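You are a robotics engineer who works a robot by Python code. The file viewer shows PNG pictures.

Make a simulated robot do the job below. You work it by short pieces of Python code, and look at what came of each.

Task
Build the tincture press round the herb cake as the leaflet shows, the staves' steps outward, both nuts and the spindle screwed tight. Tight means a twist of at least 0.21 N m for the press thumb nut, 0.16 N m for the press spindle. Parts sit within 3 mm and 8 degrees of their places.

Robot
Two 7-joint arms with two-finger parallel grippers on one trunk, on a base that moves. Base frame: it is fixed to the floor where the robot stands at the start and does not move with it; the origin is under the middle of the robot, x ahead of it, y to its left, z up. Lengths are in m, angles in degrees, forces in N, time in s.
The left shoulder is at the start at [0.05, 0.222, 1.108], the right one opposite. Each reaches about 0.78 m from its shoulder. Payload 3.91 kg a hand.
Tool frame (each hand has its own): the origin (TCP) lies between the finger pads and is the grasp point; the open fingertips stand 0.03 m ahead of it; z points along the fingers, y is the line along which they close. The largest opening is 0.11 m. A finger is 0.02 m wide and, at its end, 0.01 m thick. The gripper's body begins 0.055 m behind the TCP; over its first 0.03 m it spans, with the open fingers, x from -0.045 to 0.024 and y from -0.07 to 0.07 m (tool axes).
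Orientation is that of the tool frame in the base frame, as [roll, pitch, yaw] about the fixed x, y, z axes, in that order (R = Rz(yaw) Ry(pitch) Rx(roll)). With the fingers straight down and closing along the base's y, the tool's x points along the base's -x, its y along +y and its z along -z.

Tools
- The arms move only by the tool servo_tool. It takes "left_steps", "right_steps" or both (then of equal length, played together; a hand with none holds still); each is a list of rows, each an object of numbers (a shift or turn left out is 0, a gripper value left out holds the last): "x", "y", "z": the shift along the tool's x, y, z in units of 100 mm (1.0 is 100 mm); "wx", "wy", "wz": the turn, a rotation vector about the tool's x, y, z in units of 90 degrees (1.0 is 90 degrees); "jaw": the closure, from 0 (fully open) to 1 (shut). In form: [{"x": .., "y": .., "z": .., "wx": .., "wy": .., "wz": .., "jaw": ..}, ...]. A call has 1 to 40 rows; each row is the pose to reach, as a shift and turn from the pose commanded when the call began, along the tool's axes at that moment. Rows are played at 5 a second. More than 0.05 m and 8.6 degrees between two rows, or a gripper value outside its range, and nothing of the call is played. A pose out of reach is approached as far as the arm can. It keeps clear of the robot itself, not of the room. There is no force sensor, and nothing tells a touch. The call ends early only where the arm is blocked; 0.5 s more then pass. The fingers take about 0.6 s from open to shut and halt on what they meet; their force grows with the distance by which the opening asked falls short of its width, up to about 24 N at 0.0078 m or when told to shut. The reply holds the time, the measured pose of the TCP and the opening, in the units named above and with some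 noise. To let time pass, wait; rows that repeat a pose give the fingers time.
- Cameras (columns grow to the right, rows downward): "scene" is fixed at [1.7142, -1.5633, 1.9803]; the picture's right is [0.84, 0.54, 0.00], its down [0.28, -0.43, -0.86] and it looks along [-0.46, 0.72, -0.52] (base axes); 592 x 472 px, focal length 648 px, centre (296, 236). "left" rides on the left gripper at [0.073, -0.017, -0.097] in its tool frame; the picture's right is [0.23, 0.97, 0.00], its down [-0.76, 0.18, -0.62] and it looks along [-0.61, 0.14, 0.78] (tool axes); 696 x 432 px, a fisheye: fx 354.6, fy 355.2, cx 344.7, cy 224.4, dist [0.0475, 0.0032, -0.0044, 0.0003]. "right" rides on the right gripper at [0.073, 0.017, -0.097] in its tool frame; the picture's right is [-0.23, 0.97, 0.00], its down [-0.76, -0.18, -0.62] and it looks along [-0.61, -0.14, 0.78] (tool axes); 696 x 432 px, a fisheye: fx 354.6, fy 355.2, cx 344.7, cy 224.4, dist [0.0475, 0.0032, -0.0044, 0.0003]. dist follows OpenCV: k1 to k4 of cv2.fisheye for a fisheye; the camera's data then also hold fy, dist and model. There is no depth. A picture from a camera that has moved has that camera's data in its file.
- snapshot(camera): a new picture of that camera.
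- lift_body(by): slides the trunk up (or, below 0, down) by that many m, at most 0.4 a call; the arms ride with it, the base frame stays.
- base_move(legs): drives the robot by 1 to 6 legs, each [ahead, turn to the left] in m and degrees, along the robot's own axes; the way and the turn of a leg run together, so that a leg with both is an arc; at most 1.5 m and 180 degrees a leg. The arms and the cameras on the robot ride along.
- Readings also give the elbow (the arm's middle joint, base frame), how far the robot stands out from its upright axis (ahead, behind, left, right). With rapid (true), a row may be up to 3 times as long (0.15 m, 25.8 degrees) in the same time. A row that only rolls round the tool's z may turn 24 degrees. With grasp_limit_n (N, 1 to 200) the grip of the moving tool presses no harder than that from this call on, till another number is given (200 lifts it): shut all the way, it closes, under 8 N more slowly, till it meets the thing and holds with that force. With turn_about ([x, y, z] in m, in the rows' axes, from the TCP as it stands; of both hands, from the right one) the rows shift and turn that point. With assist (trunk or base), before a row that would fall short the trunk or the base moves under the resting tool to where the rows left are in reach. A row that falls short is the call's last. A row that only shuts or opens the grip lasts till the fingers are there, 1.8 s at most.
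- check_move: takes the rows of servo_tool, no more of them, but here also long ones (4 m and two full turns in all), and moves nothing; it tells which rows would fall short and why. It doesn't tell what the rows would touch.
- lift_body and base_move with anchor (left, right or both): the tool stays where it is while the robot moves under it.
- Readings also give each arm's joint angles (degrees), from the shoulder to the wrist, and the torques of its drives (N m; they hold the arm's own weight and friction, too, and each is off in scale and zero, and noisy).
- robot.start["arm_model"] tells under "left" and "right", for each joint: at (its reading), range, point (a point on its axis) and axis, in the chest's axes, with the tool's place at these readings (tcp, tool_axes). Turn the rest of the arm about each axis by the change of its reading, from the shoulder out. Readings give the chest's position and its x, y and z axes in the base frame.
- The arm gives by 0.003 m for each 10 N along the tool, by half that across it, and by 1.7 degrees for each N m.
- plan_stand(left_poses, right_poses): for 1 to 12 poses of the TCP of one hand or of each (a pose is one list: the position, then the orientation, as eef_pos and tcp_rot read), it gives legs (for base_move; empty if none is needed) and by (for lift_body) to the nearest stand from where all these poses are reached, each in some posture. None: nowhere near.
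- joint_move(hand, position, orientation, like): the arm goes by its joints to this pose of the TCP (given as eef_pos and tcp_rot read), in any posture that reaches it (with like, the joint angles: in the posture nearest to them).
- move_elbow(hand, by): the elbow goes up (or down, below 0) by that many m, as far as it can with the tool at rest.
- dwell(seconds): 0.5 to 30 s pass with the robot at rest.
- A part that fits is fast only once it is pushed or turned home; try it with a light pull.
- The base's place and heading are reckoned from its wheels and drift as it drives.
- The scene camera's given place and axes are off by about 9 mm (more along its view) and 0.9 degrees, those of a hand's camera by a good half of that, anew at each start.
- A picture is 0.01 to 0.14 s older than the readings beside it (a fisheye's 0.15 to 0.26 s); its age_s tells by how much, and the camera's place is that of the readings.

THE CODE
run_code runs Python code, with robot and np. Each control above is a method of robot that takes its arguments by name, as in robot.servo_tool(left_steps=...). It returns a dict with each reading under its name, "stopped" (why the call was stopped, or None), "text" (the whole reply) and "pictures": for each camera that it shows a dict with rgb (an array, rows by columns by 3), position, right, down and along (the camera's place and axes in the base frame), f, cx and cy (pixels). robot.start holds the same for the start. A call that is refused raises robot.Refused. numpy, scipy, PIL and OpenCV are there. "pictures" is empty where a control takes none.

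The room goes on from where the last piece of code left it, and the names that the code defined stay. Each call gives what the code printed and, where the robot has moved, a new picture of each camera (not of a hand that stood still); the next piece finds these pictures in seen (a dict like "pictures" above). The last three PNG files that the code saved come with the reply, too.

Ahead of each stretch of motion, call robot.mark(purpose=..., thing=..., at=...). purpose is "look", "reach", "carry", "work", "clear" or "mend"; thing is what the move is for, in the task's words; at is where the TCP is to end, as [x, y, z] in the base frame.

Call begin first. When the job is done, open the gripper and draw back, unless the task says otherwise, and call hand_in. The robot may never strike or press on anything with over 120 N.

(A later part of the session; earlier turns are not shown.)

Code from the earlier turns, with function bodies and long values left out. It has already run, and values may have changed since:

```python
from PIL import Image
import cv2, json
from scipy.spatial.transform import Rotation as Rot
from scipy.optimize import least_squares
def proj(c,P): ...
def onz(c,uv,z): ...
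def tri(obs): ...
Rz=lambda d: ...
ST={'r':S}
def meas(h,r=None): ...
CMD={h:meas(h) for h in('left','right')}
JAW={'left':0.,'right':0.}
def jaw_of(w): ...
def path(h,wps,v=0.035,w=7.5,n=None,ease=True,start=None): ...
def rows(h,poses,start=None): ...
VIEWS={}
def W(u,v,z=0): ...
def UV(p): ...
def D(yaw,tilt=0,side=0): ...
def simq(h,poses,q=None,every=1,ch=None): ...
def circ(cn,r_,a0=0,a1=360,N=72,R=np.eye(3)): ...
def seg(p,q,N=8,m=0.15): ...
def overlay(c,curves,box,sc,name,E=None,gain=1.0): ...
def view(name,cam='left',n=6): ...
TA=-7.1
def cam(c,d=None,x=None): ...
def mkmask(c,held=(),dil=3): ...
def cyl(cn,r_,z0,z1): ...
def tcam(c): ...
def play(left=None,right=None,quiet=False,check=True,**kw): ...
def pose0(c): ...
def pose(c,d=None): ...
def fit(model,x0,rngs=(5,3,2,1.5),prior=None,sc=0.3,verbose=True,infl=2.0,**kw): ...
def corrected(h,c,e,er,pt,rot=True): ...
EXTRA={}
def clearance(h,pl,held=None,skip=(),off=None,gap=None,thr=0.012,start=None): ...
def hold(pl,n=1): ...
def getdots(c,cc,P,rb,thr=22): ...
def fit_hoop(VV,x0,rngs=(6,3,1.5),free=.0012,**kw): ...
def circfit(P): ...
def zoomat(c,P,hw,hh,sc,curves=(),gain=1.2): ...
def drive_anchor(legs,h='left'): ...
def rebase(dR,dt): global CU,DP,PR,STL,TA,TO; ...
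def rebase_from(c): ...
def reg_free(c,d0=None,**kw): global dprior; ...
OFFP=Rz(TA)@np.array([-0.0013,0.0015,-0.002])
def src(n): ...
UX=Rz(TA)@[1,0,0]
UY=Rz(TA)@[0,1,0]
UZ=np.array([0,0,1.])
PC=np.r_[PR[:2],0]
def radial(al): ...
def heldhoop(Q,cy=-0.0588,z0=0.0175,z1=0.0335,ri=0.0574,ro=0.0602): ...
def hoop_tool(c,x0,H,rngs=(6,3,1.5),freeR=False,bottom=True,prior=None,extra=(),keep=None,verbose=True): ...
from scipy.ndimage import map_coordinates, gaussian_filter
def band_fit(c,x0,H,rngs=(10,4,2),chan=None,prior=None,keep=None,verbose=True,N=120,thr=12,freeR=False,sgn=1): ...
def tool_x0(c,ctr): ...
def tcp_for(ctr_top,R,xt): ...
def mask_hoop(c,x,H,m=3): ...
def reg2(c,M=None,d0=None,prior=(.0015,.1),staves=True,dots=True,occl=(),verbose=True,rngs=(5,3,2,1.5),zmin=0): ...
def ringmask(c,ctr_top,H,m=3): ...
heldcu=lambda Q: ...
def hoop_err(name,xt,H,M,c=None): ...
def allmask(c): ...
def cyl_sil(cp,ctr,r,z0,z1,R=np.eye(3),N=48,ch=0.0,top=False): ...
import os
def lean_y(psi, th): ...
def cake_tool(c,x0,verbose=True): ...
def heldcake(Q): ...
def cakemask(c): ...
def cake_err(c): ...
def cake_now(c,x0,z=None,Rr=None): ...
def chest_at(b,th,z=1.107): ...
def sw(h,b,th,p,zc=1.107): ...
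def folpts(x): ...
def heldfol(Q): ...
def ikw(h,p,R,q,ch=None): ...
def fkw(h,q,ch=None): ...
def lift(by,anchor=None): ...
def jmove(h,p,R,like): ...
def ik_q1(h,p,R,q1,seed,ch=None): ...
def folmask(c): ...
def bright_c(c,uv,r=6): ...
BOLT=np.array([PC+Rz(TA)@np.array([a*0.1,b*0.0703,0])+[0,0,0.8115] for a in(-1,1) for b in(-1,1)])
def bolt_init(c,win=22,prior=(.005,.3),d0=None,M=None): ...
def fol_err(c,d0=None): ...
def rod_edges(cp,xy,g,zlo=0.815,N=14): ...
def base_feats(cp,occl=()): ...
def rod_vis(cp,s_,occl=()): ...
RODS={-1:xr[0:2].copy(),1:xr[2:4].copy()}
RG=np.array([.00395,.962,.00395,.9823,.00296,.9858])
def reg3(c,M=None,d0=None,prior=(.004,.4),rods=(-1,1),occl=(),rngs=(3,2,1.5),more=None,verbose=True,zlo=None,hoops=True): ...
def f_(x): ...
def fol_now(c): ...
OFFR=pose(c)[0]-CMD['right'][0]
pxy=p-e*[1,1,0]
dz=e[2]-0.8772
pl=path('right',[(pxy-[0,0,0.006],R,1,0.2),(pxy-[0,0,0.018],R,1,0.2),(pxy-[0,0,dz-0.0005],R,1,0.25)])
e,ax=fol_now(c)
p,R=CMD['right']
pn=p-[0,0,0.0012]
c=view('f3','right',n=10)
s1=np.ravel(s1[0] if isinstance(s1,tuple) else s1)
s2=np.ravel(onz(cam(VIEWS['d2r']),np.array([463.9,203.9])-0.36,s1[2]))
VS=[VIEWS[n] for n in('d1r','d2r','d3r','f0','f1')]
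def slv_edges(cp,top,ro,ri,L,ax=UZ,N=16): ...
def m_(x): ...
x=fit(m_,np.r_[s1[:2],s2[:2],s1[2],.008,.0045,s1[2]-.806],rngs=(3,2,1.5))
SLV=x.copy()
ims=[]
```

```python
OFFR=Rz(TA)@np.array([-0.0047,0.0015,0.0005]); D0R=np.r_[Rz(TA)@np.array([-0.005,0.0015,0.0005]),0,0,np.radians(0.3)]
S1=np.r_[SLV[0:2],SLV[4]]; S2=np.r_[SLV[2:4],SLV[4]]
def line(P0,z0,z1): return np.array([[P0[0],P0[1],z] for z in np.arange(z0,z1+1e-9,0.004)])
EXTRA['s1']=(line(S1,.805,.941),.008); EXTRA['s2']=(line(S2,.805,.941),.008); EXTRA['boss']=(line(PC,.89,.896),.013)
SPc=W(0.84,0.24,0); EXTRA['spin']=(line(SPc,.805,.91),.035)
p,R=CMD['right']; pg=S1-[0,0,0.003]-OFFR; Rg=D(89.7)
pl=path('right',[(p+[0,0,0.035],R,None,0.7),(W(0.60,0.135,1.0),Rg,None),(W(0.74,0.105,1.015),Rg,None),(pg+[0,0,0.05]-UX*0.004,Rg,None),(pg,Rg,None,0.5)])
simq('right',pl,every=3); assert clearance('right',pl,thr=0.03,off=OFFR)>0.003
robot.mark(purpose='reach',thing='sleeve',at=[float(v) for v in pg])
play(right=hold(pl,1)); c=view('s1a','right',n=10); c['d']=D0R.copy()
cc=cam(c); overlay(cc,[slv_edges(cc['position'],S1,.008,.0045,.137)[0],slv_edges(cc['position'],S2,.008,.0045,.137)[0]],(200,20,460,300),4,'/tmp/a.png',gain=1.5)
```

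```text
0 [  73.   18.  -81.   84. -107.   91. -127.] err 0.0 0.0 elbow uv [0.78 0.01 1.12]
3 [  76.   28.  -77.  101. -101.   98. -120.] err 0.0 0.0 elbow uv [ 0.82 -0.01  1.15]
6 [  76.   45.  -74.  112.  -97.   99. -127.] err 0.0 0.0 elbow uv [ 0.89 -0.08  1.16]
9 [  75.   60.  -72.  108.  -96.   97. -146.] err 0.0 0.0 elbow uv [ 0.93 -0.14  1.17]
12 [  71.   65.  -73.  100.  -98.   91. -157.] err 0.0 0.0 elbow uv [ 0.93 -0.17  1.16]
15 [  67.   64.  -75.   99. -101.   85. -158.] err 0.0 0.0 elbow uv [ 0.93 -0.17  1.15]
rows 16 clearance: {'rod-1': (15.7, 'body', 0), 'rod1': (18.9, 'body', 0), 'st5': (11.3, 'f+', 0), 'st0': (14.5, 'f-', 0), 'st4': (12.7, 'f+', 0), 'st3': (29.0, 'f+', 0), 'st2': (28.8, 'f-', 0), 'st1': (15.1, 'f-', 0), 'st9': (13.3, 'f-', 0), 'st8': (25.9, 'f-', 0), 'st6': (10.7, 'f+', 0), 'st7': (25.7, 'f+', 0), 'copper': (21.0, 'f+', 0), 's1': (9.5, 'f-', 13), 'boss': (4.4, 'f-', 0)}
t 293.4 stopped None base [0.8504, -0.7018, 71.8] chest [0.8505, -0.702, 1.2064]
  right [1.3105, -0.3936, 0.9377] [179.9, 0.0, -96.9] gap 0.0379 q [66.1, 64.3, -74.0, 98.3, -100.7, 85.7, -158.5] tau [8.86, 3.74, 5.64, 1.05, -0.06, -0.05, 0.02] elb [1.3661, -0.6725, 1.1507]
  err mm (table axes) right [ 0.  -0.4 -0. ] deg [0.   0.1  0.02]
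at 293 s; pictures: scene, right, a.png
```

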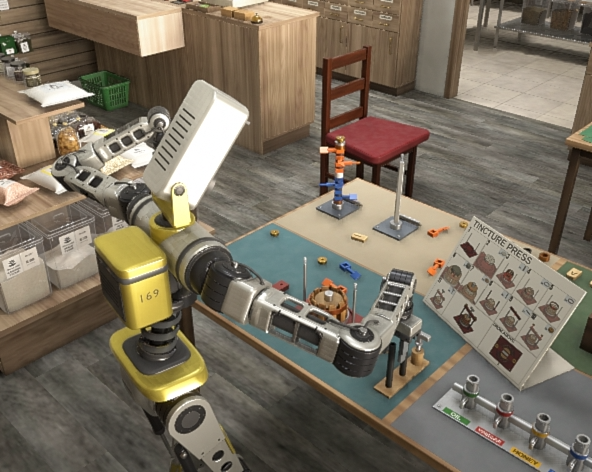

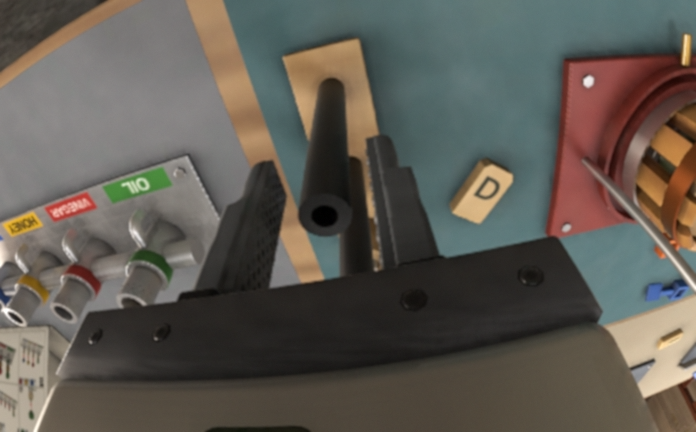

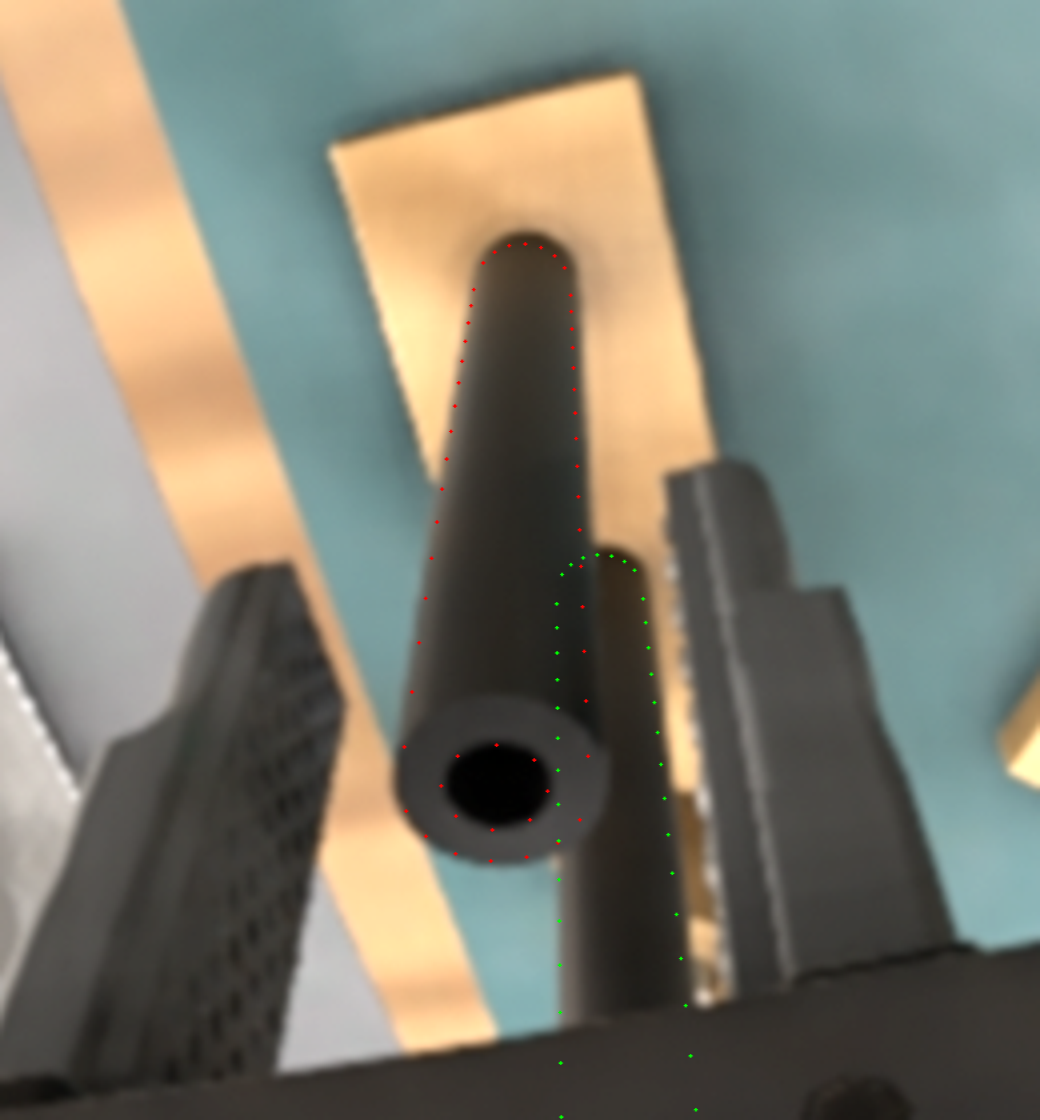

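```python
def slv_tool(c,x0,prior=None,verbose=True,rngs=(3,2,1.5),views=None):
    """x: top xyz (tool), ax, ay (deg: direction of the bottom end), ro, ri, L"""
    cts=[]
    for v in (views or [c]): mkmask(v); ct=tcam(v); ct['mask']=v['mask']; cts.append(ct)
    def pts(x):
        ax=-np.array([np.tan(np.radians(x[3])),np.tan(np.radians(x[4])),1]); ax/=np.linalg.norm(ax); F=np.diag([1,-1,-1.])
        P,T=slv_edges(F@cts[0]['position'],F@x[:3],x[5],x[6],x[7],ax=F@ax,N=24); return P@F,T@F
    x=fit(lambda x:[(ct,*pts(x)) for ct in cts],x0,rngs=rngs,prior=prior,verbose=verbose); slv_tool.P=pts(x)[0]; slv_tool.ct=cts[0]
    if verbose: print('sleeve',np.round(x*[1e3,1e3,1e3,1,1,1e3,1e3,1e3],2),'sd',np.round(fit.sd*[1e3,1e3,1e3,1,1,1e3,1e3,1e3],2),'bottom',np.round(slv_bot(x)*1000,2))
    return x
def slv_bot(x):
    a=np.array([np.tan(np.radians(x[3])),np.tan(np.radians(x[4])),1]); return x[:3]+a/np.linalg.norm(a)*x[7]
reg3(c,None,d0=D0R,prior=(.006,.25),rods=(1,))
p,R=pose(c); xs0=tool_x0(c,S1); dn=R.T@-UZ; x0=np.r_[xs0[:3],np.degrees(dn[0]),np.degrees(dn[1]),.009,.0045,.137]; print(x0)
x=slv_tool(c,x0,prior=lambda x:[(x[3]-x0[3])/.3,(x[4]-x0[4])/.3,(x[2]-x0[2])/.001,(x[7]-.137)/.001])
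p,R=CMD['right']; pg=p+R@np.array([np.clip(x[0],-.003,.003),x[1],0])
play(right=[(pg,R,JAW['right']+0.08),(pg,R,1),(pg,R,1),(pg,R,1)],grasp_limit_n=200); c=view('s1b','right',n=12)
reg3(c,None,d0=VIEWS['s1a']['d'],prior=(.006,.25),rods=(1,)); p,R=pose(c); xs0=tool_x0(c,S1); dn=R.T@-UZ; x0=np.r_[0,0,xs0[2],np.degrees(dn[0]),np.degrees(dn[1]),.009,.0045,.137]; print(x0)
xs=slv_tool(c,x0,prior=lambda x:[(x[3]-x0[3])/.3,(x[4]-x0[4])/.3,(x[2]-x0[2])/.001,(x[7]-.137)/.001])
overlay(slv_tool.ct,[slv_tool.P],(240,50,400,260),5,'/tmp/a.png',gain=1.8)
```

```text
n 74 med res 0.22 inl 0.82
reg d mm [-3.97  0.74  1.53] [-0.04  0.05  0.04] sd [0.76 1.14 1.23] [0.16 0.22 0.18]
[-0.0008  0.0015 -0.0024 -0.0028 -0.176   0.009   0.0045  0.137 ]
n 66 med res 0.132 inl 0.89
sleeve [  0.01   0.88  -3.28   0.29   0.05   8.89   4.43 137.62] sd [0.64 0.22 0.87 0.18 0.09 0.09 0.1  0.94] bottom [  0.71   1.   134.33]
t 294.8 stopped None base [0.8504, -0.7018, 71.8] chest [0.8506, -0.702, 1.2064]
  right [1.3093, -0.3931, 0.9377] [179.9, 0.1, -96.9] gap 0.0177 q [66.1, 64.2, -74.1, 98.5, -100.8, 85.7, -158.2] tau [9.44, 3.16, 5.85, 0.9, 0.02, 0.0, -0.01] elb [1.3661, -0.6725, 1.1507]
  err mm (table axes) right [-0.3 -0.1 -0. ] deg [0.1  0.1  0.02]
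n 78 med res 0.298 inl 0.85
reg d mm [-3.14  1.6   1.31] [-0.22  0.21  0.14] sd [0.67 1.19 1.27] [0.15 0.2  0.19]
[ 0.      0.     -0.0024 -0.1526 -0.3503  0.009   0.0045  0.137 ]
n 37 med res 0.107 inl 1.0
sleeve [  1.59  -0.74  -2.53  -0.18   0.01   8.77   6.83 137.1 ] sd [0.64 0.34 0.89 0.18 0.16 0.11 0.19 0.95] bottom [  1.17  -0.73 134.57]
at 295 s; pictures: scene, right, a.png
```

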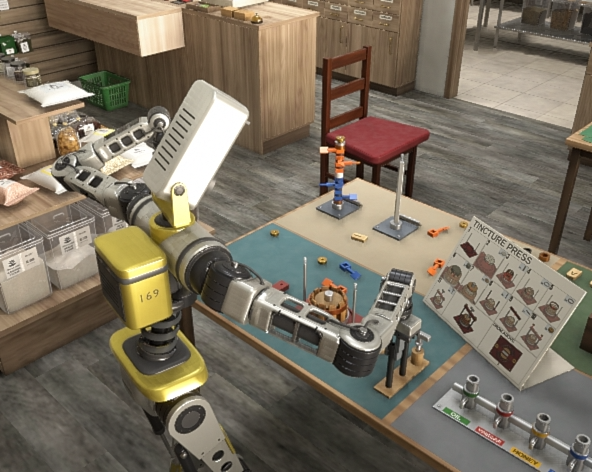

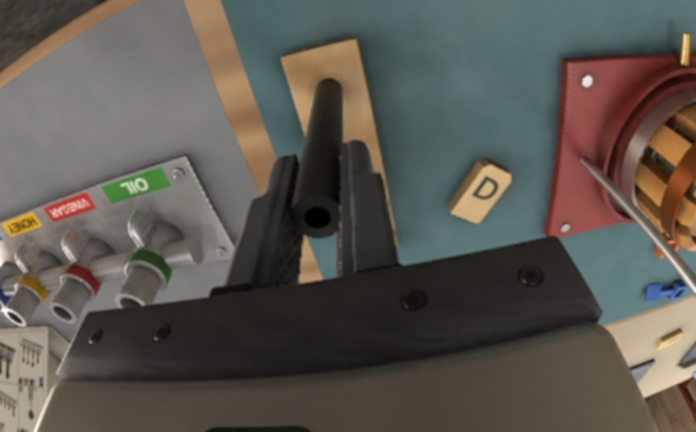

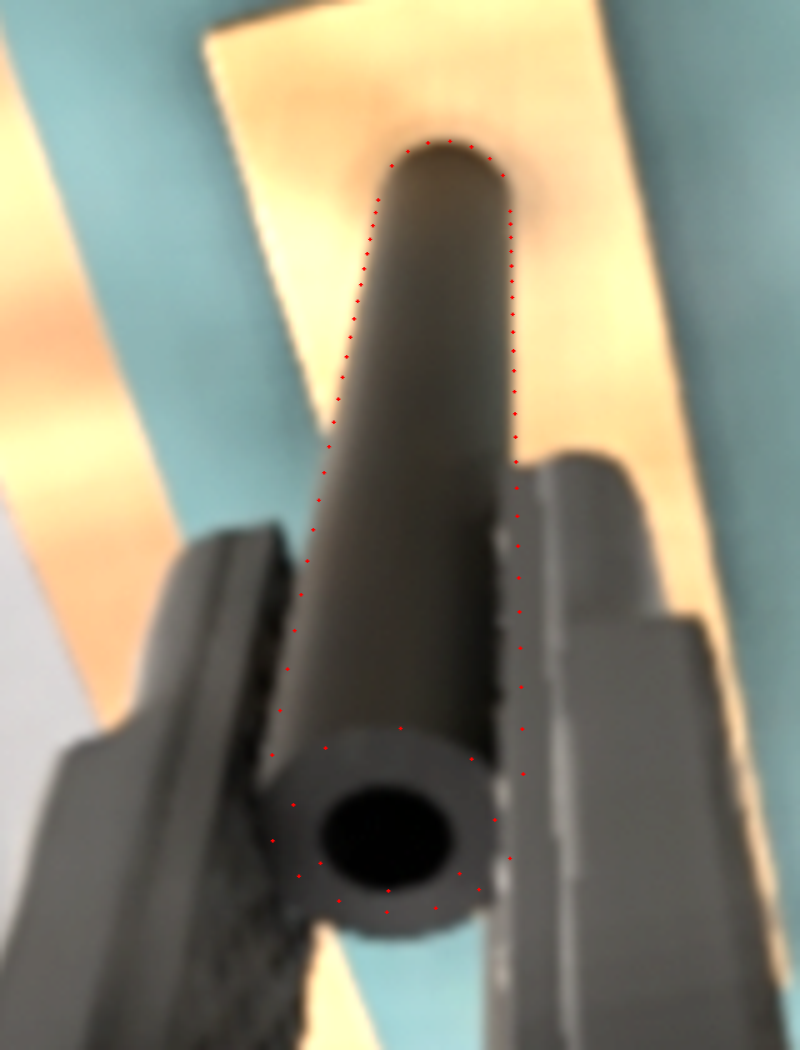

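```python
def slv_tool2(c,x0,sig=(.3,.3,.001,.0007),verbose=True):
    mkmask(c); ct=tcam(c); g=gaussian_filter(c['f32'].mean(2),1.0)
    uv=proj(ct,x0[None,:3])[0]; u0,v0=np.round(uv).astype(int); w=gaussian_filter(g,3)[v0-14:v0+15,u0-14:u0+15]; j=np.unravel_index(w.argmin(),w.shape); u0+=j[1]-14; v0+=j[0]-14
    w=g[v0-16:v0+17,u0-16:u0+17]; Y,X=np.mgrid[-16:17,-16:17]; rr=np.hypot(X,Y*1.25); lo=w[rr<5].mean(); hi=np.median(w[(rr>16)&(rr<19)]); m=np.clip((hi-w)/(hi-lo)*2-0.5,0,1)*(rr<16); hole=np.array([u0+(m*X).sum()/m.sum(),v0+(m*Y).sum()/m.sum()])
    ct['mask']=c['mask']; F=np.diag([1,-1,-1.])
    def pts(x):
        ax=-np.array([np.tan(np.radians(x[3])),np.tan(np.radians(x[4])),1]); ax/=np.linalg.norm(ax)
        P,T=slv_edges(F@ct['position'],F@x[:3],x[5],x[6],x[7],ax=F@ax,N=30); return (P@F)[:-8],(T@F)[:-8]
    def pr(x): return list((proj(ct,circ(x[:3],.0045,N=12)[0]).mean(0)-hole)/0.3)+[(x[3]-x0[3])/sig[0],(x[4]-x0[4])/sig[1],(x[2]-x0[2])/sig[2],(x[7]-x0[7])/sig[3],(x[6]-.0045)/1e-5,(x[5]-.0089)/.0001]
    x=least_squares(lambda x:np.array(pr(x)),x0,x_scale=[1e-3]*3+[1,1]+[1e-3]*3).x
    x=fit(lambda x:[(ct,*pts(x))],x,rngs=(4,2,1.5),prior=pr,verbose=verbose); slv_tool.P=np.vstack([pts(x)[0],circ(x[:3],.0045,N=12)[0]]); slv_tool.ct=ct
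    if verbose: print('hole',hole.round(2),'sleeve',np.round(x*[1e3,1e3,1e3,1,1,1e3,1e3,1e3],2),'bottom',np.round(slv_bot(x)*1000,2))
    return x
x0=np.r_[0,-.0008,-.003,0,0,.0089,.0045,.1373]
xs=slv_tool2(c,x0,sig=(.2,.3,.0008,.0007))
overlay(slv_tool.ct,[slv_tool.P],(240,50,400,260),5,'/tmp/a.png',gain=1.8)
def heldslv(Q):
    return np.hypot(np.maximum(np.hypot(Q[:,0]-xs[0],Q[:,1]-xs[1])-.009,0),np.maximum(np.maximum(xs[2]-Q[:,2],Q[:,2]-xs[2]-xs[7]),0)).min()
RT={s_:np.r_[RODS[s_],RG[5]] for s_ in(-1,1)}
p,R=CMD['right']; Rl=D(110); pre=RT[-1]+[0,0,0.008]-Rl@slv_bot(xs)-OFFR
pl=path('right',[(p+[0,0,0.02],R,1,0.4),(p+[0,0,0.135],R,1),(W(0.77,0.11,1.135),D(93),1),(W(0.62,0.13,1.155),D(102),1),(pre+[0,0,0.012]+UX*0.012-UY*0.006,D(109),1),(pre,Rl,1,0.4)])
simq('right',pl,every=3); clearance('right',pl,held=heldslv,thr=0.04,gap=0.018,off=OFFR,skip=('s1',)); print(robot.check_move(right_steps=rows('right',pl))['text'])
```

```text
n 45 med res 0.095 inl 0.89
hole [316.71 217.01] sleeve [  0.54  -1.71  -3.46   0.14   0.44   8.86   4.5  137.66] bottom [  0.88  -0.65 134.19]
0 [  67.   64.  -74.   99. -101.   87. -158.] err 0.0 0.0 elbow uv [ 0.93 -0.17  1.15]
3 [  75.   65.  -70.  101.  -95.   98. -157.] err 0.0 0.0 elbow uv [ 0.93 -0.16  1.18]
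6 [  85.   60.  -66.  101.  -88.  110. -152.] err 0.0 0.0 elbow uv [ 0.93 -0.14  1.2 ]
9 [  92.   48.  -67.  104.  -83.  113. -140.] err 0.0 0.0 elbow uv [ 0.9  -0.08  1.22]
12 [  94.   31.  -69.  101.  -81.  112. -132.] err 0.0 0.0 elbow uv [ 0.84 -0.02  1.23]
15 [  96.   12.  -73.   84.  -86.  109. -134.] err 0.0 0.0 elbow uv [0.75 0.03 1.24]
18 [  96.    2.  -75.   73.  -89.  106. -139.] err 0.0 0.0 elbow uv [0.7  0.04 1.24]
19 [  96.    1.  -76.   73.  -89.  105. -140.] err 0.0 0.0 elbow uv [0.7  0.04 1.24]
rows 20 clearance: {'rod-1': (3.6, 'held', 19)}
every row is in reach
at 295 s; pictures: scene, a.png
```

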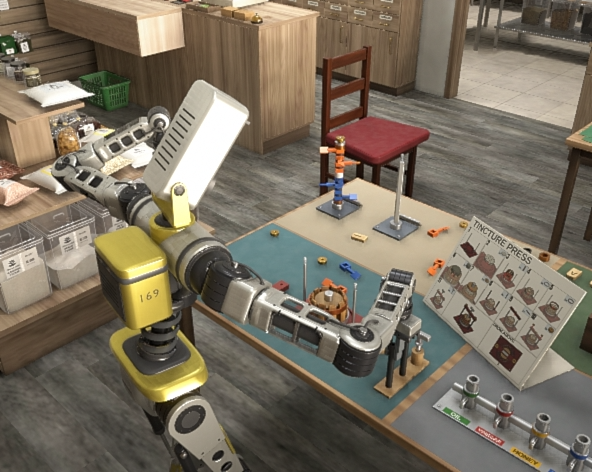

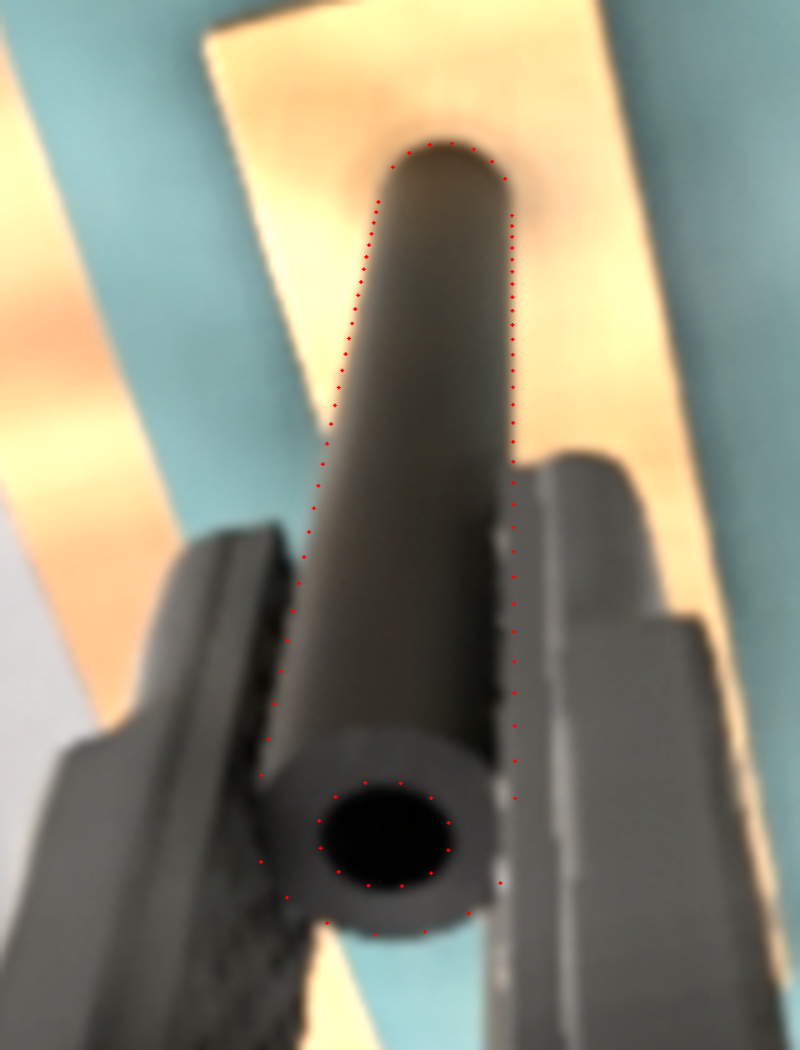

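```python
robot.mark(purpose='carry',thing='sleeve',at=[float(v) for v in pre])
play(right=hold(pl,2)); c=view('s1c','right',n=12); del EXTRA['s1']
def slvmask(c,xs):
    M=np.zeros((432,696),np.uint8); P=np.vstack([circ(xs[:3],.009,N=16)[0],circ(slv_bot(xs),.009,N=16)[0]])
    cv2.fillConvexPoly(M,cv2.convexHull(np.round(proj(tcam(c),P)).astype(np.int32)),1); return cv2.dilate(M,np.ones((9,9),np.uint8))
def slv_err(c,s_,xs,d0=None):
    d0=bolt_init(c,M=slvmask(c,xs),d0=D0R,win=12) if d0 is None else d0
    reg3(c,slvmask(c,xs),d0=d0,prior=(.006,.2)); p,R=pose(c); b=p+R@slv_bot(xs); t=p+R@xs[:3]; ax=(t-b)/np.linalg.norm(t-b)
    print('bottom rel. rod tip mm',np.round((b-RT[s_])@Rz(TA)*1000,2),'tilt',np.round(np.degrees(ax@Rz(TA))[:2],2),'tcp z',round(p[2],4)); return b-RT[s_],ax,b
xs1=slv_tool2(c,xs,sig=(.5,.5,.0005,.0002))
e,ax,b=slv_err(c,-1,xs1)
overlay(cam(c),[reg3.P,BOLT,slv_tool.P@pose(c)[1].T+pose(c)[0]],(80,0,440,290),4,'/tmp/a.png',gain=1.3)
```

```text
t 299.3 stopped None base [0.8504, -0.7017, 71.8] chest [0.8499, -0.7033, 1.2072]
  right [0.9457, -0.2587, 1.1272] [179.7, 0.2, -76.8] gap 0.0177 q [102.3, 2.8, -85.8, 72.8, -79.4, 97.9, -140.3] tau [12.95, 1.67, 5.7, -0.59, 0.05, -0.01, 0.03] elb [1.1629, -0.446, 1.2719]
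  err mm (table axes) right [-0.5  0.  -0.3] deg [ 0.09  0.35 -0.18]
n 47 med res 0.235 inl 0.81
hole [315.95 217.54] sleeve [  0.35  -2.04  -3.45   0.22   0.64   8.84   4.5  137.67] bottom [  0.88  -0.51 134.22]
bolts [[173.0, 93.0]] res [[0.1, 0.1]] d [-4.2  2.6 -0.8] [0.05 0.07 0.04]
n 171 med res 0.239 inl 0.84
reg d mm [-3.27  0.89  1.04] [-0.02  0.09  0.17] sd [0.49 0.58 0.31] [0.08 0.09 0.13]
bottom rel. rod tip mm [ 0.42 -0.37  8.25] tilt [0.95 0.42] tcp z 1.1283
at 299 s; pictures: scene, right, a.png
```

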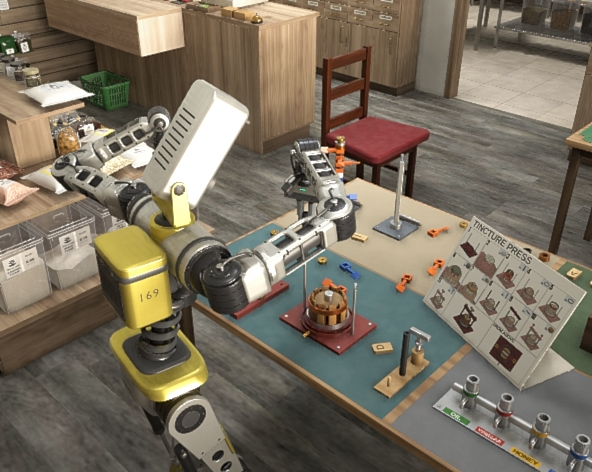

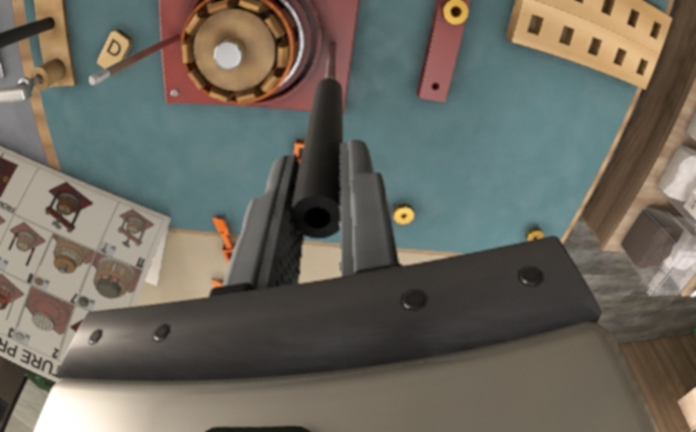

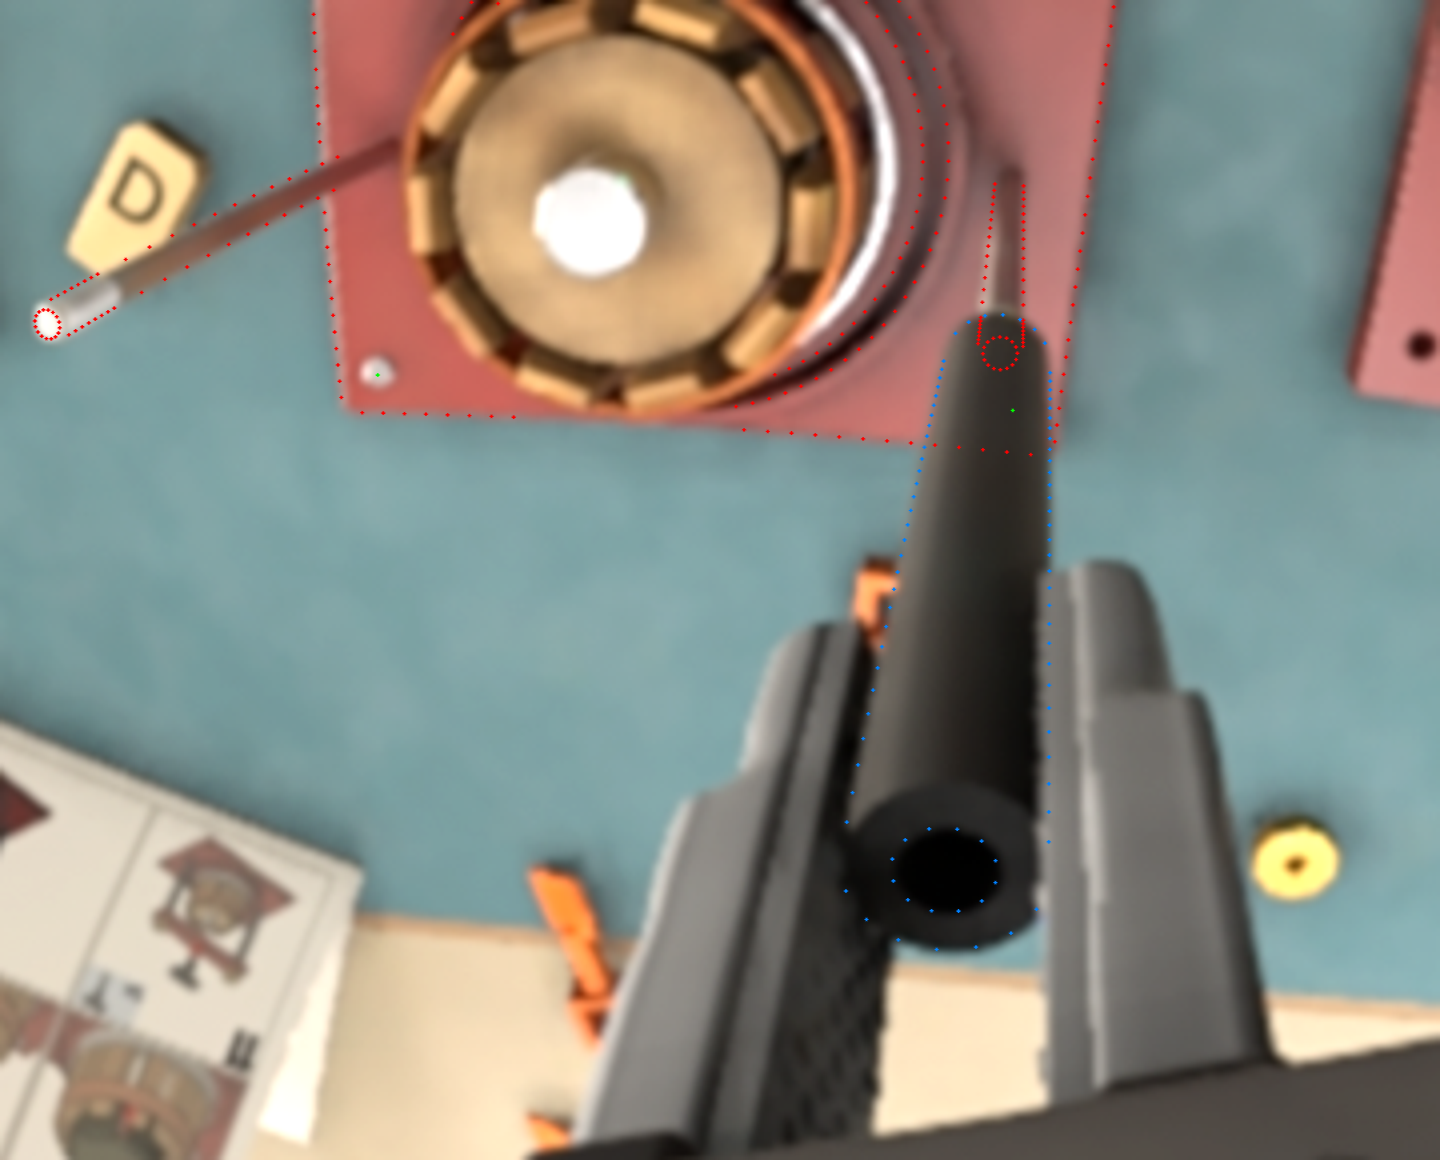

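```python
def align(h,c,e,ax,pt,k=1.0,dz=0):
    er=np.cross(UZ,ax)*k; return corrected(h,c,e*[1,1,0]+[0,0,dz],er,pt)
pn,Rn=align('right',c,e,ax,b,k=0.9)
t0=np.array(ST['r']['right_joint torques'])
pl=[(pn-[0,0,z],Rn,1) for z in (0.002,0.0045,0.007,0.0095,0.012,0.0145)]
play(right=hold(pl,2)); c=view('s1d','right',n=12)
xs2=slv_tool2(c,xs1,sig=(.5,.5,.002,.0002)); e,ax,b=slv_err(c,-1,xs2,VIEWS['s1c']['d']); print(np.array(ST['r']['right_joint torques'])-t0)
```

```text
t 301.0 stopped None base [0.8504, -0.7018, 71.8] chest [0.8497, -0.7015, 1.208]
  right [0.9434, -0.2583, 1.1169] [-179.0, 0.2, -76.7] gap 0.0177 q [101.7, 2.4, -86.8, 73.5, -80.5, 97.3, -139.6] tau [9.93, 0.59, 3.33, -0.65, 0.04, -0.09, -0.01] elb [1.159, -0.4442, 1.273]
  err mm (table axes) right [-0.4  0.7  3.9] deg [ 0.15 -0.01 -0.08]
n 46 med res 0.15 inl 0.85
hole [316.28 217.59] sleeve [ -0.16  -2.11  -2.81   0.42   0.64   8.82   4.5  137.69] bottom [  0.85  -0.58 134.87]
n 170 med res 0.254 inl 0.79
reg d mm [-3.17  0.12  1.12] [0.01 0.19 0.14] sd [0.46 0.57 0.3 ] [0.08 0.09 0.13]
bottom rel. rod tip mm [ 0.66 -0.39 -2.45] tilt [-0.17  0.12] tcp z 1.1182
[-3.02 -1.08 -2.37 -0.06 -0.01 -0.08 -0.04]
at 301 s; pictures: scene, right
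```

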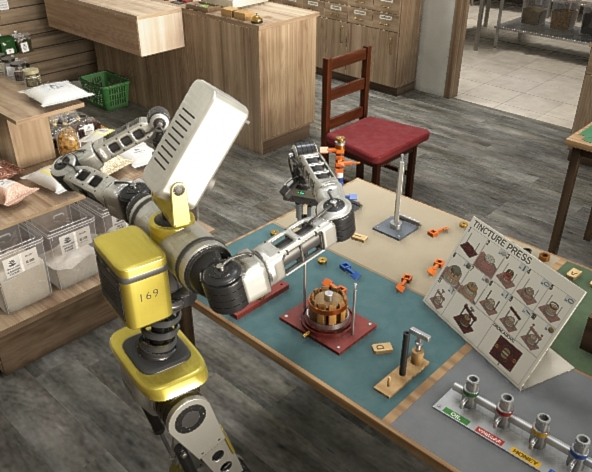

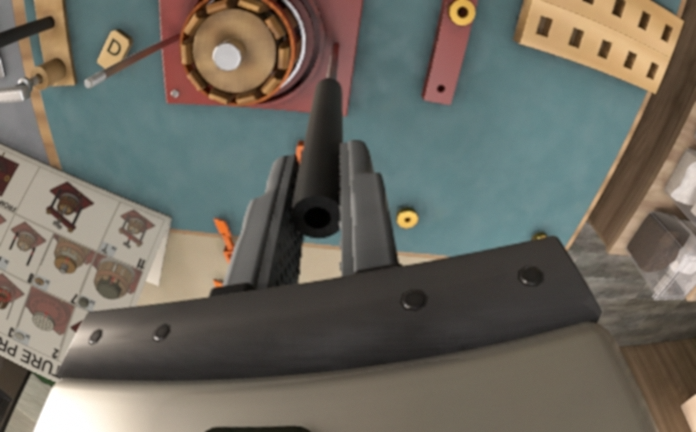

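```python
OFFL=Rz(TA)@np.array([-0.006,0.003,-0.002]); D0L=np.r_[Rz(TA)@np.array([-0.005,0.002,0.0]),0,0,np.radians(0.2)]
CMD['left']=(meas('left')[0]-OFFP*0.7,CMD['left'][1])
hov=W(0.265,0.14,1.04)
pll=path('left',[(hov,D(295),jaw_of(0.06))]); simq('left',pll,every=3)
p,R=CMD['right']; plr=[(p+[0,0,0.0013],R,1),(p+[0,0,0.0026],R,1)]
robot.mark(purpose='look',thing='sleeve',at=[float(v) for v in hov])
play(left=hold(pll,2),right=plr); cl=view('s1L','left',n=8); c=view('s1e','right',n=10)
Image.fromarray(np.clip(cl['f32']*1.2,0,255).astype(np.uint8)).resize((1392,864),Image.LANCZOS).save('/tmp/a.png')
```

```text
0 [ 96. 107. -67. 129. -73. 106.   6.] err 0.0 0.0 elbow uv [-0.08 -0.17  1.21]
3 [ 91.  93. -71. 134. -78. 100.  44.] err 0.0 0.0 elbow uv [-0.08 -0.09  1.21]
6 [ 87.  75. -76. 131. -85.  98.  79.] err 0.0 0.0 elbow uv [-0.04 -0.01  1.21]
9 [ 85.  63. -79. 125. -88.  96.  99.] err 0.0 0.0 elbow uv [-0.    0.04  1.2 ]
t 303.6 stopped None base [0.8504, -0.7018, 71.8] chest [0.8491, -0.7018, 1.2055]
  left [0.7382, -0.2911, 1.0405] [179.7, 0.0, 108.5] gap 0.0605 q [84.6, 62.6, -78.5, 124.9, -88.2, 96.6, 98.9] tau [8.94, 1.44, 4.94, -0.62, -0.09, -0.16, 0.05] elb [0.4569, -0.3591, 1.194]
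  right [0.9434, -0.2582, 1.1169] [-179.1, 0.1, -76.7] gap 0.0177 q [102.8, 2.4, -87.9, 73.4, -79.2, 96.5, -139.8] tau [11.67, 1.35, 4.66, -0.72, -0.01, 0.08, 0.01] elb [1.1612, -0.4475, 1.2731]
  err mm (table axes) left [-1.3  1.9  0.5] deg [ 0.13 -0.27  0.12]
  err mm (table axes) right [-0.4  0.8  1.3] deg [ 0.02  0.05 -0.08]
at 304 s; pictures: scene, left, a.png
```

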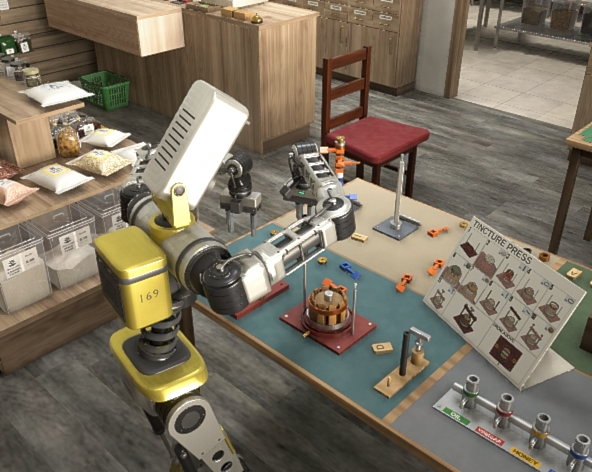

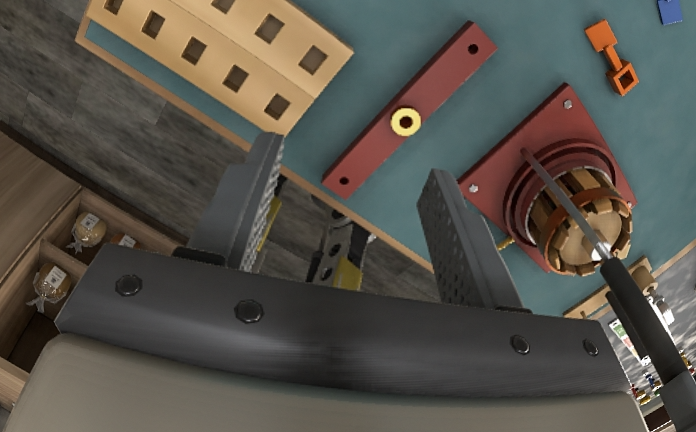

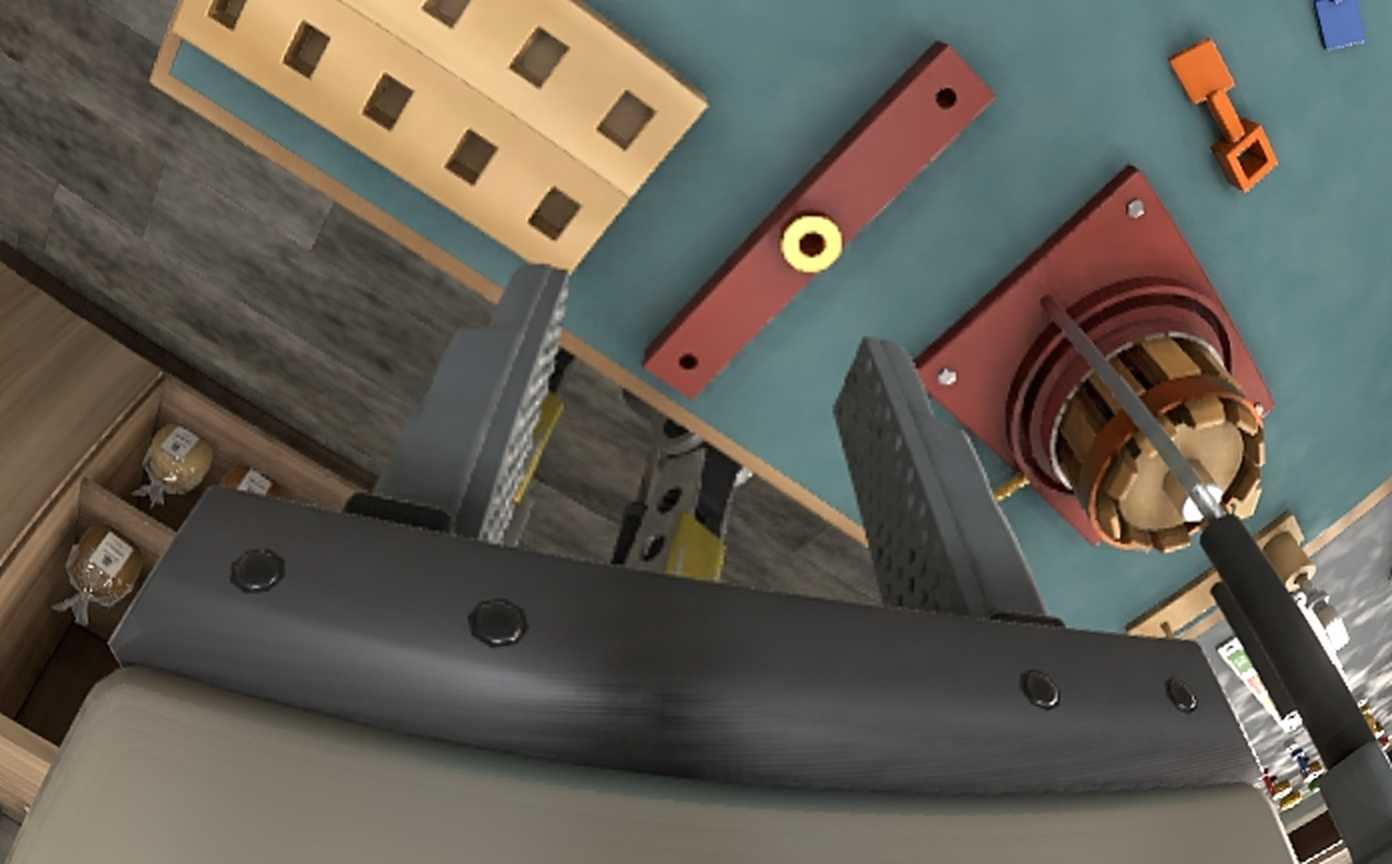

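```python
cl['d']=D0L.copy(); d0=bolt_init(cl,d0=D0L,win=10)
slsol=cyl(np.r_[RODS[-1],0],.0095,.984,1.13)
reg3(cl,None,d0=d0,prior=(.006,.2),rods=(-1,),occl=[slsol])
xs2=slv_tool2(c,xs1,sig=(.5,.5,.002,.0002)); e,ax,b=slv_err(c,-1,xs2,VIEWS['s1d']['d'])
mkmask(cl); mkmask(c); ccl=cam(cl); ccr=cam(c)
def m_(x):
    ax=np.array([x[3],x[4],1]); ax/=np.linalg.norm(ax); top=x[:3]+ax*0.1375; out=[]
    for cv in (ccl,ccr):
        P,T=slv_edges(cv['position'],top,x[5],.0045,.1375,ax=ax,N=40); k=(P[:,2]<1.075); out.append((cv,P[k],T[k]))
    return out
x=fit(m_,np.r_[b,ax[:2],.0089],rngs=(3,1.5),prior=lambda x:[(x[5]-.0089)/.0002]); print('bottom rel tip',np.round((x[:3]-RT[-1])@Rz(TA)*1000,2),np.round(np.degrees(np.r_[x[3:5],0]@Rz(TA)),2),x[5],fit.sd*1000)
overlay(ccl,[reg3.P if False else rod_edges(ccl['position'],RODS[-1],RG)[0],m_(x)[0][1]],(560,200,660,320),10,'/tmp/a.png',gain=1.4)
```

```text
bolts [[473.0, 188.0], [568.0, 104.0]] res [[0.1, 0.4], [-0.1, -0.4]] d [-4.7  1.8  1.1] [-0.04  0.04  0.16]
n 164 med res 0.147 inl 0.93
reg d mm [-1.94  2.22 -1.01] [0.03 0.07 0.16] sd [0.6  0.5  1.02] [0.11 0.17 0.09]
n 45 med res 0.192 inl 0.89
hole [316.09 217.48] sleeve [ -0.15  -2.17  -2.74   0.37   0.63   8.83   4.5  137.69] bottom [  0.73  -0.66 134.94]
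n 171 med res 0.218 inl 0.8
reg d mm [-2.78  0.23  1.36] [-0.03  0.2   0.13] sd [0.45 0.55 0.29] [0.08 0.09 0.12]
bottom rel. rod tip mm [ 0.7  -0.31 -2.36] tilt [-0.1   0.15] tcp z 1.1184
Traceback (most recent call last):
  File "code167", line 12, in <module>
    x=fit(m_,np.r_[b,ax[:2],.0089],rngs=(3,1.5),prior=lambda x:[(x[5]-.0089)/.0002]); print('bottom rel tip',np.round((x[:3]-RT[-1])@Rz(TA)*1000,2),np.round(np.degrees(np.r_[x[3:5],0]@Rz(TA)),2),x[5],fit.sd*1000)
  File "code57", line 10, in fit
    so=least_squares(f,x,x_scale='jac',max_nfev=40); x=so.x
  File "code57", line 8, in f
    e=fe(x)/k; e=np.sign(e)*np.sqrt(np.log1p(e*e))/infl
      ~~^^^
  File "code57", line 6, in fe
    def fe(x): return np.concatenate([(((proj(m[0],m[1])-e)*n).sum(1))[ok] for m,(e,n,ok) in zip(model(x),E)])
                                         ~~~~~~~~~~~~~~~^~
ValueError: operands could not be broadcast together with shapes (59,2) (61,2)
at 304 s; pictures: none, as the robot has not moved
```

```python
KS=[slv_edges(cv['position'],b+ax*.1375,.0089,.0045,.1375,ax=ax,N=40)[0][:,2]<1.075 for cv in(ccl,ccr)]
def m_(x):
    ax=np.array([x[3],x[4],1]); ax/=np.linalg.norm(ax); top=x[:3]+ax*0.1375; out=[]
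    for cv,k in zip((ccl,ccr),KS):
        P,T=slv_edges(cv['position'],top,x[5],.0045,.1375,ax=ax,N=40); out.append((cv,P[k],T[k]))
    return out
x=fit(m_,np.r_[b,ax[:2],.0089],rngs=(3,1.5),prior=lambda x:[(x[5]-.0089)/.0002]); print('bottom rel tip',np.round((x[:3]-RT[-1])@Rz(TA)*1000,2),np.round(np.degrees(np.r_[x[3:5],0]@Rz(TA)),2),x[5],fit.sd*1000)
overlay(ccl,[rod_edges(ccl['position'],RODS[-1],RG)[0],m_(x)[0][1]],(560,200,660,320),10,'/tmp/a.png',gain=1.4)
overlay(ccl,[],(580,225,640,290),16,'/tmp/b.png',gain=1.4)
```

```text
n 114 med res 0.149 inl 0.86
bottom rel tip [ 0.86 -1.4  -0.5 ] [-0.33 -0.73  0.  ] 0.008562240936031727 [0.1184 0.1757 0.3101 2.3577 3.1412 0.0443]
at 304 s; pictures: a.png, b.png
```

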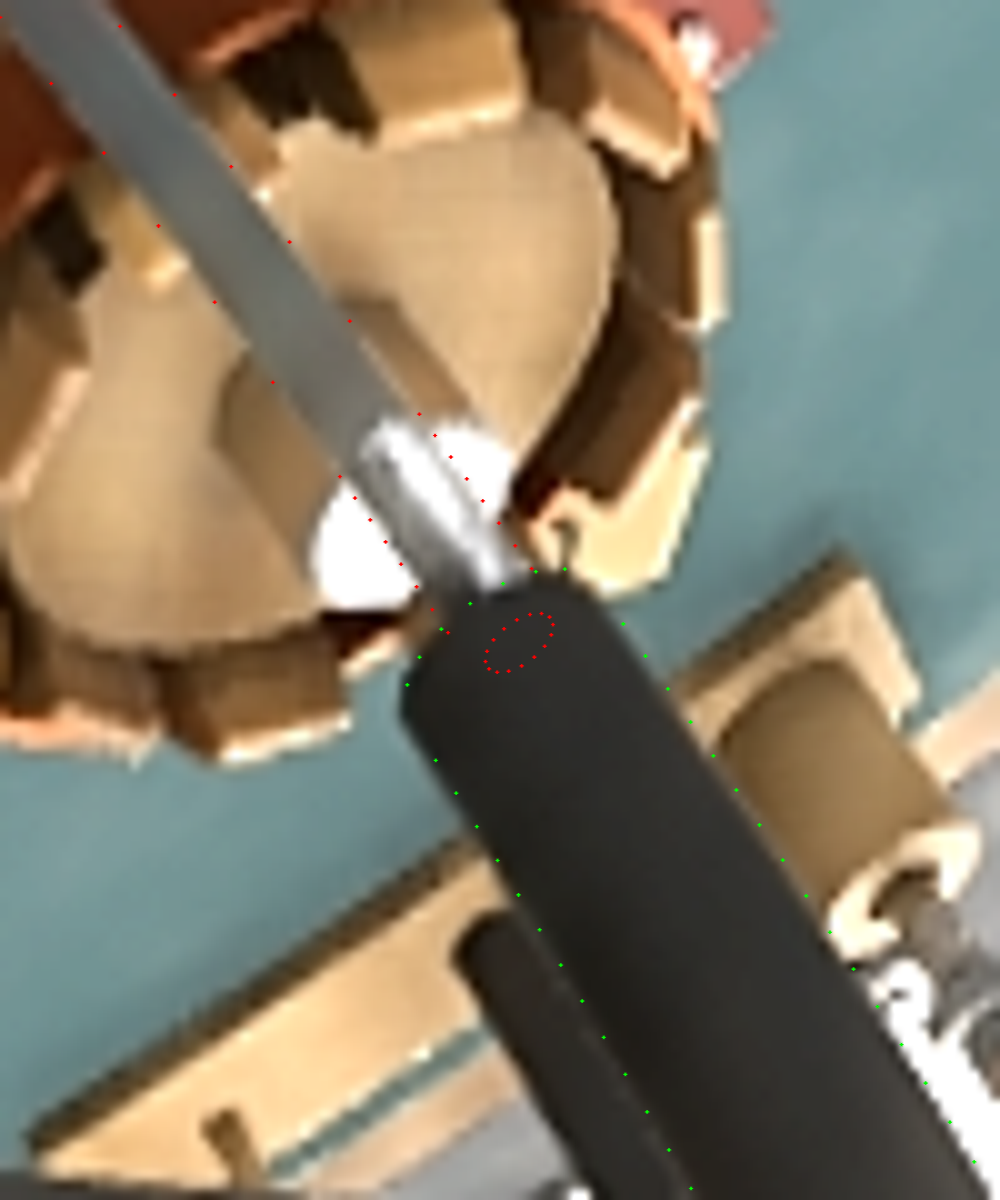

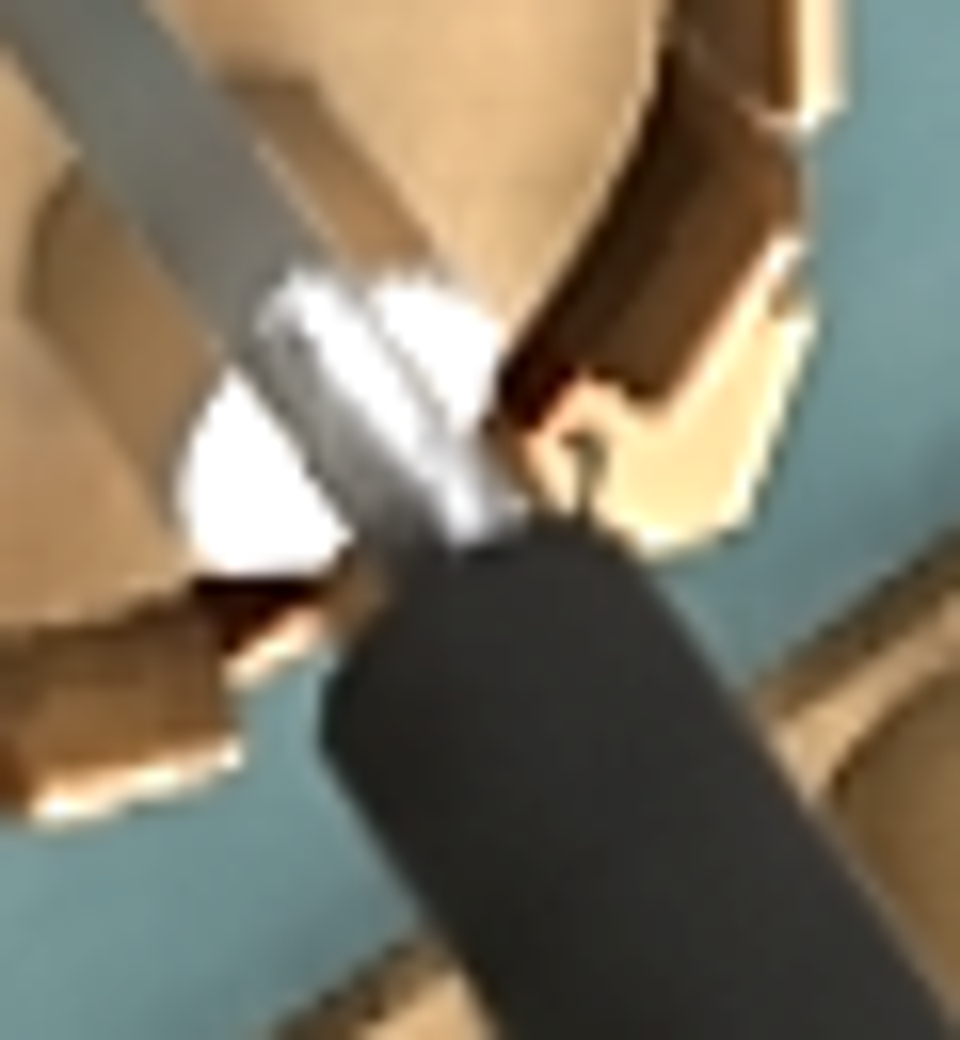

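```python
e2=Rz(TA)@np.array([0.00085,-0.00135,0]); ax2=UZ+Rz(TA)@np.radians([-0.2,-0.3,0])
pn,Rn=align('right',c,e2,ax2,x[:3]); t0=np.array(ST['r']['right_joint torques'])
robot.mark(purpose='mend',thing='sleeve',at=[float(v) for v in pn-[0,0,.008]])
p,R=CMD['right']
pl=[((p+pn)/2+[0,0,.0025],Rn,1)]+[(pn+[0,0,z],Rn,1) for z in (0.003,0.001,-0.0015,-0.004,-0.0065)]
play(right=hold(pl,2)); c=view('s1f','right',n=10); cl=view('s1M','left',n=8); cl['d']=VIEWS['s1L']['d']+np.r_[pose0(VIEWS['s1L'])[0]-pose0(cl)[0],0,0,0]
xs2=slv_tool2(c,xs1,sig=(.5,.5,.002,.0002)); e,ax,b=slv_err(c,-1,xs2,VIEWS['s1e']['d']); print(np.array(ST['r']['right_joint torques'])-t0)
overlay(cam(cl),[],(580,225,640,290),12,'/tmp/b.png',gain=1.4)
```

```text
t 305.3 stopped None base [0.8504, -0.7018, 71.8] chest [0.8492, -0.7016, 1.2055]
  right [0.9434, -0.256, 1.108] [-179.2, 0.0, -76.7] gap 0.0177 q [101.9, 2.2, -88.4, 73.1, -79.8, 95.9, -140.0] tau [12.9, 1.61, 5.6, -0.93, 0.02, 0.03, 0.01] elb [1.1605, -0.4451, 1.2685]
  err mm (table axes) right [-0.3  0.9 -1.1] deg [ 0.19 -0.09 -0.08]
n 46 med res 0.204 inl 0.85
hole [316.24 217.53] sleeve [ -0.05  -2.09  -2.92   0.3    0.57   8.84   4.5  137.68] bottom [  0.68  -0.72 134.76]
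n 174 med res 0.263 inl 0.82
reg d mm [-2.59  0.08  1.29] [0.02 0.21 0.19] sd [0.43 0.55 0.29] [0.08 0.08 0.12]
bottom rel. rod tip mm [  0.28   1.81 -10.37] tilt [-0.13  0.18] tcp z 1.1102
[ 1.23  0.26  0.94 -0.21  0.03 -0.05  0.  ]
at 305 s; pictures: scene, right, b.png
```

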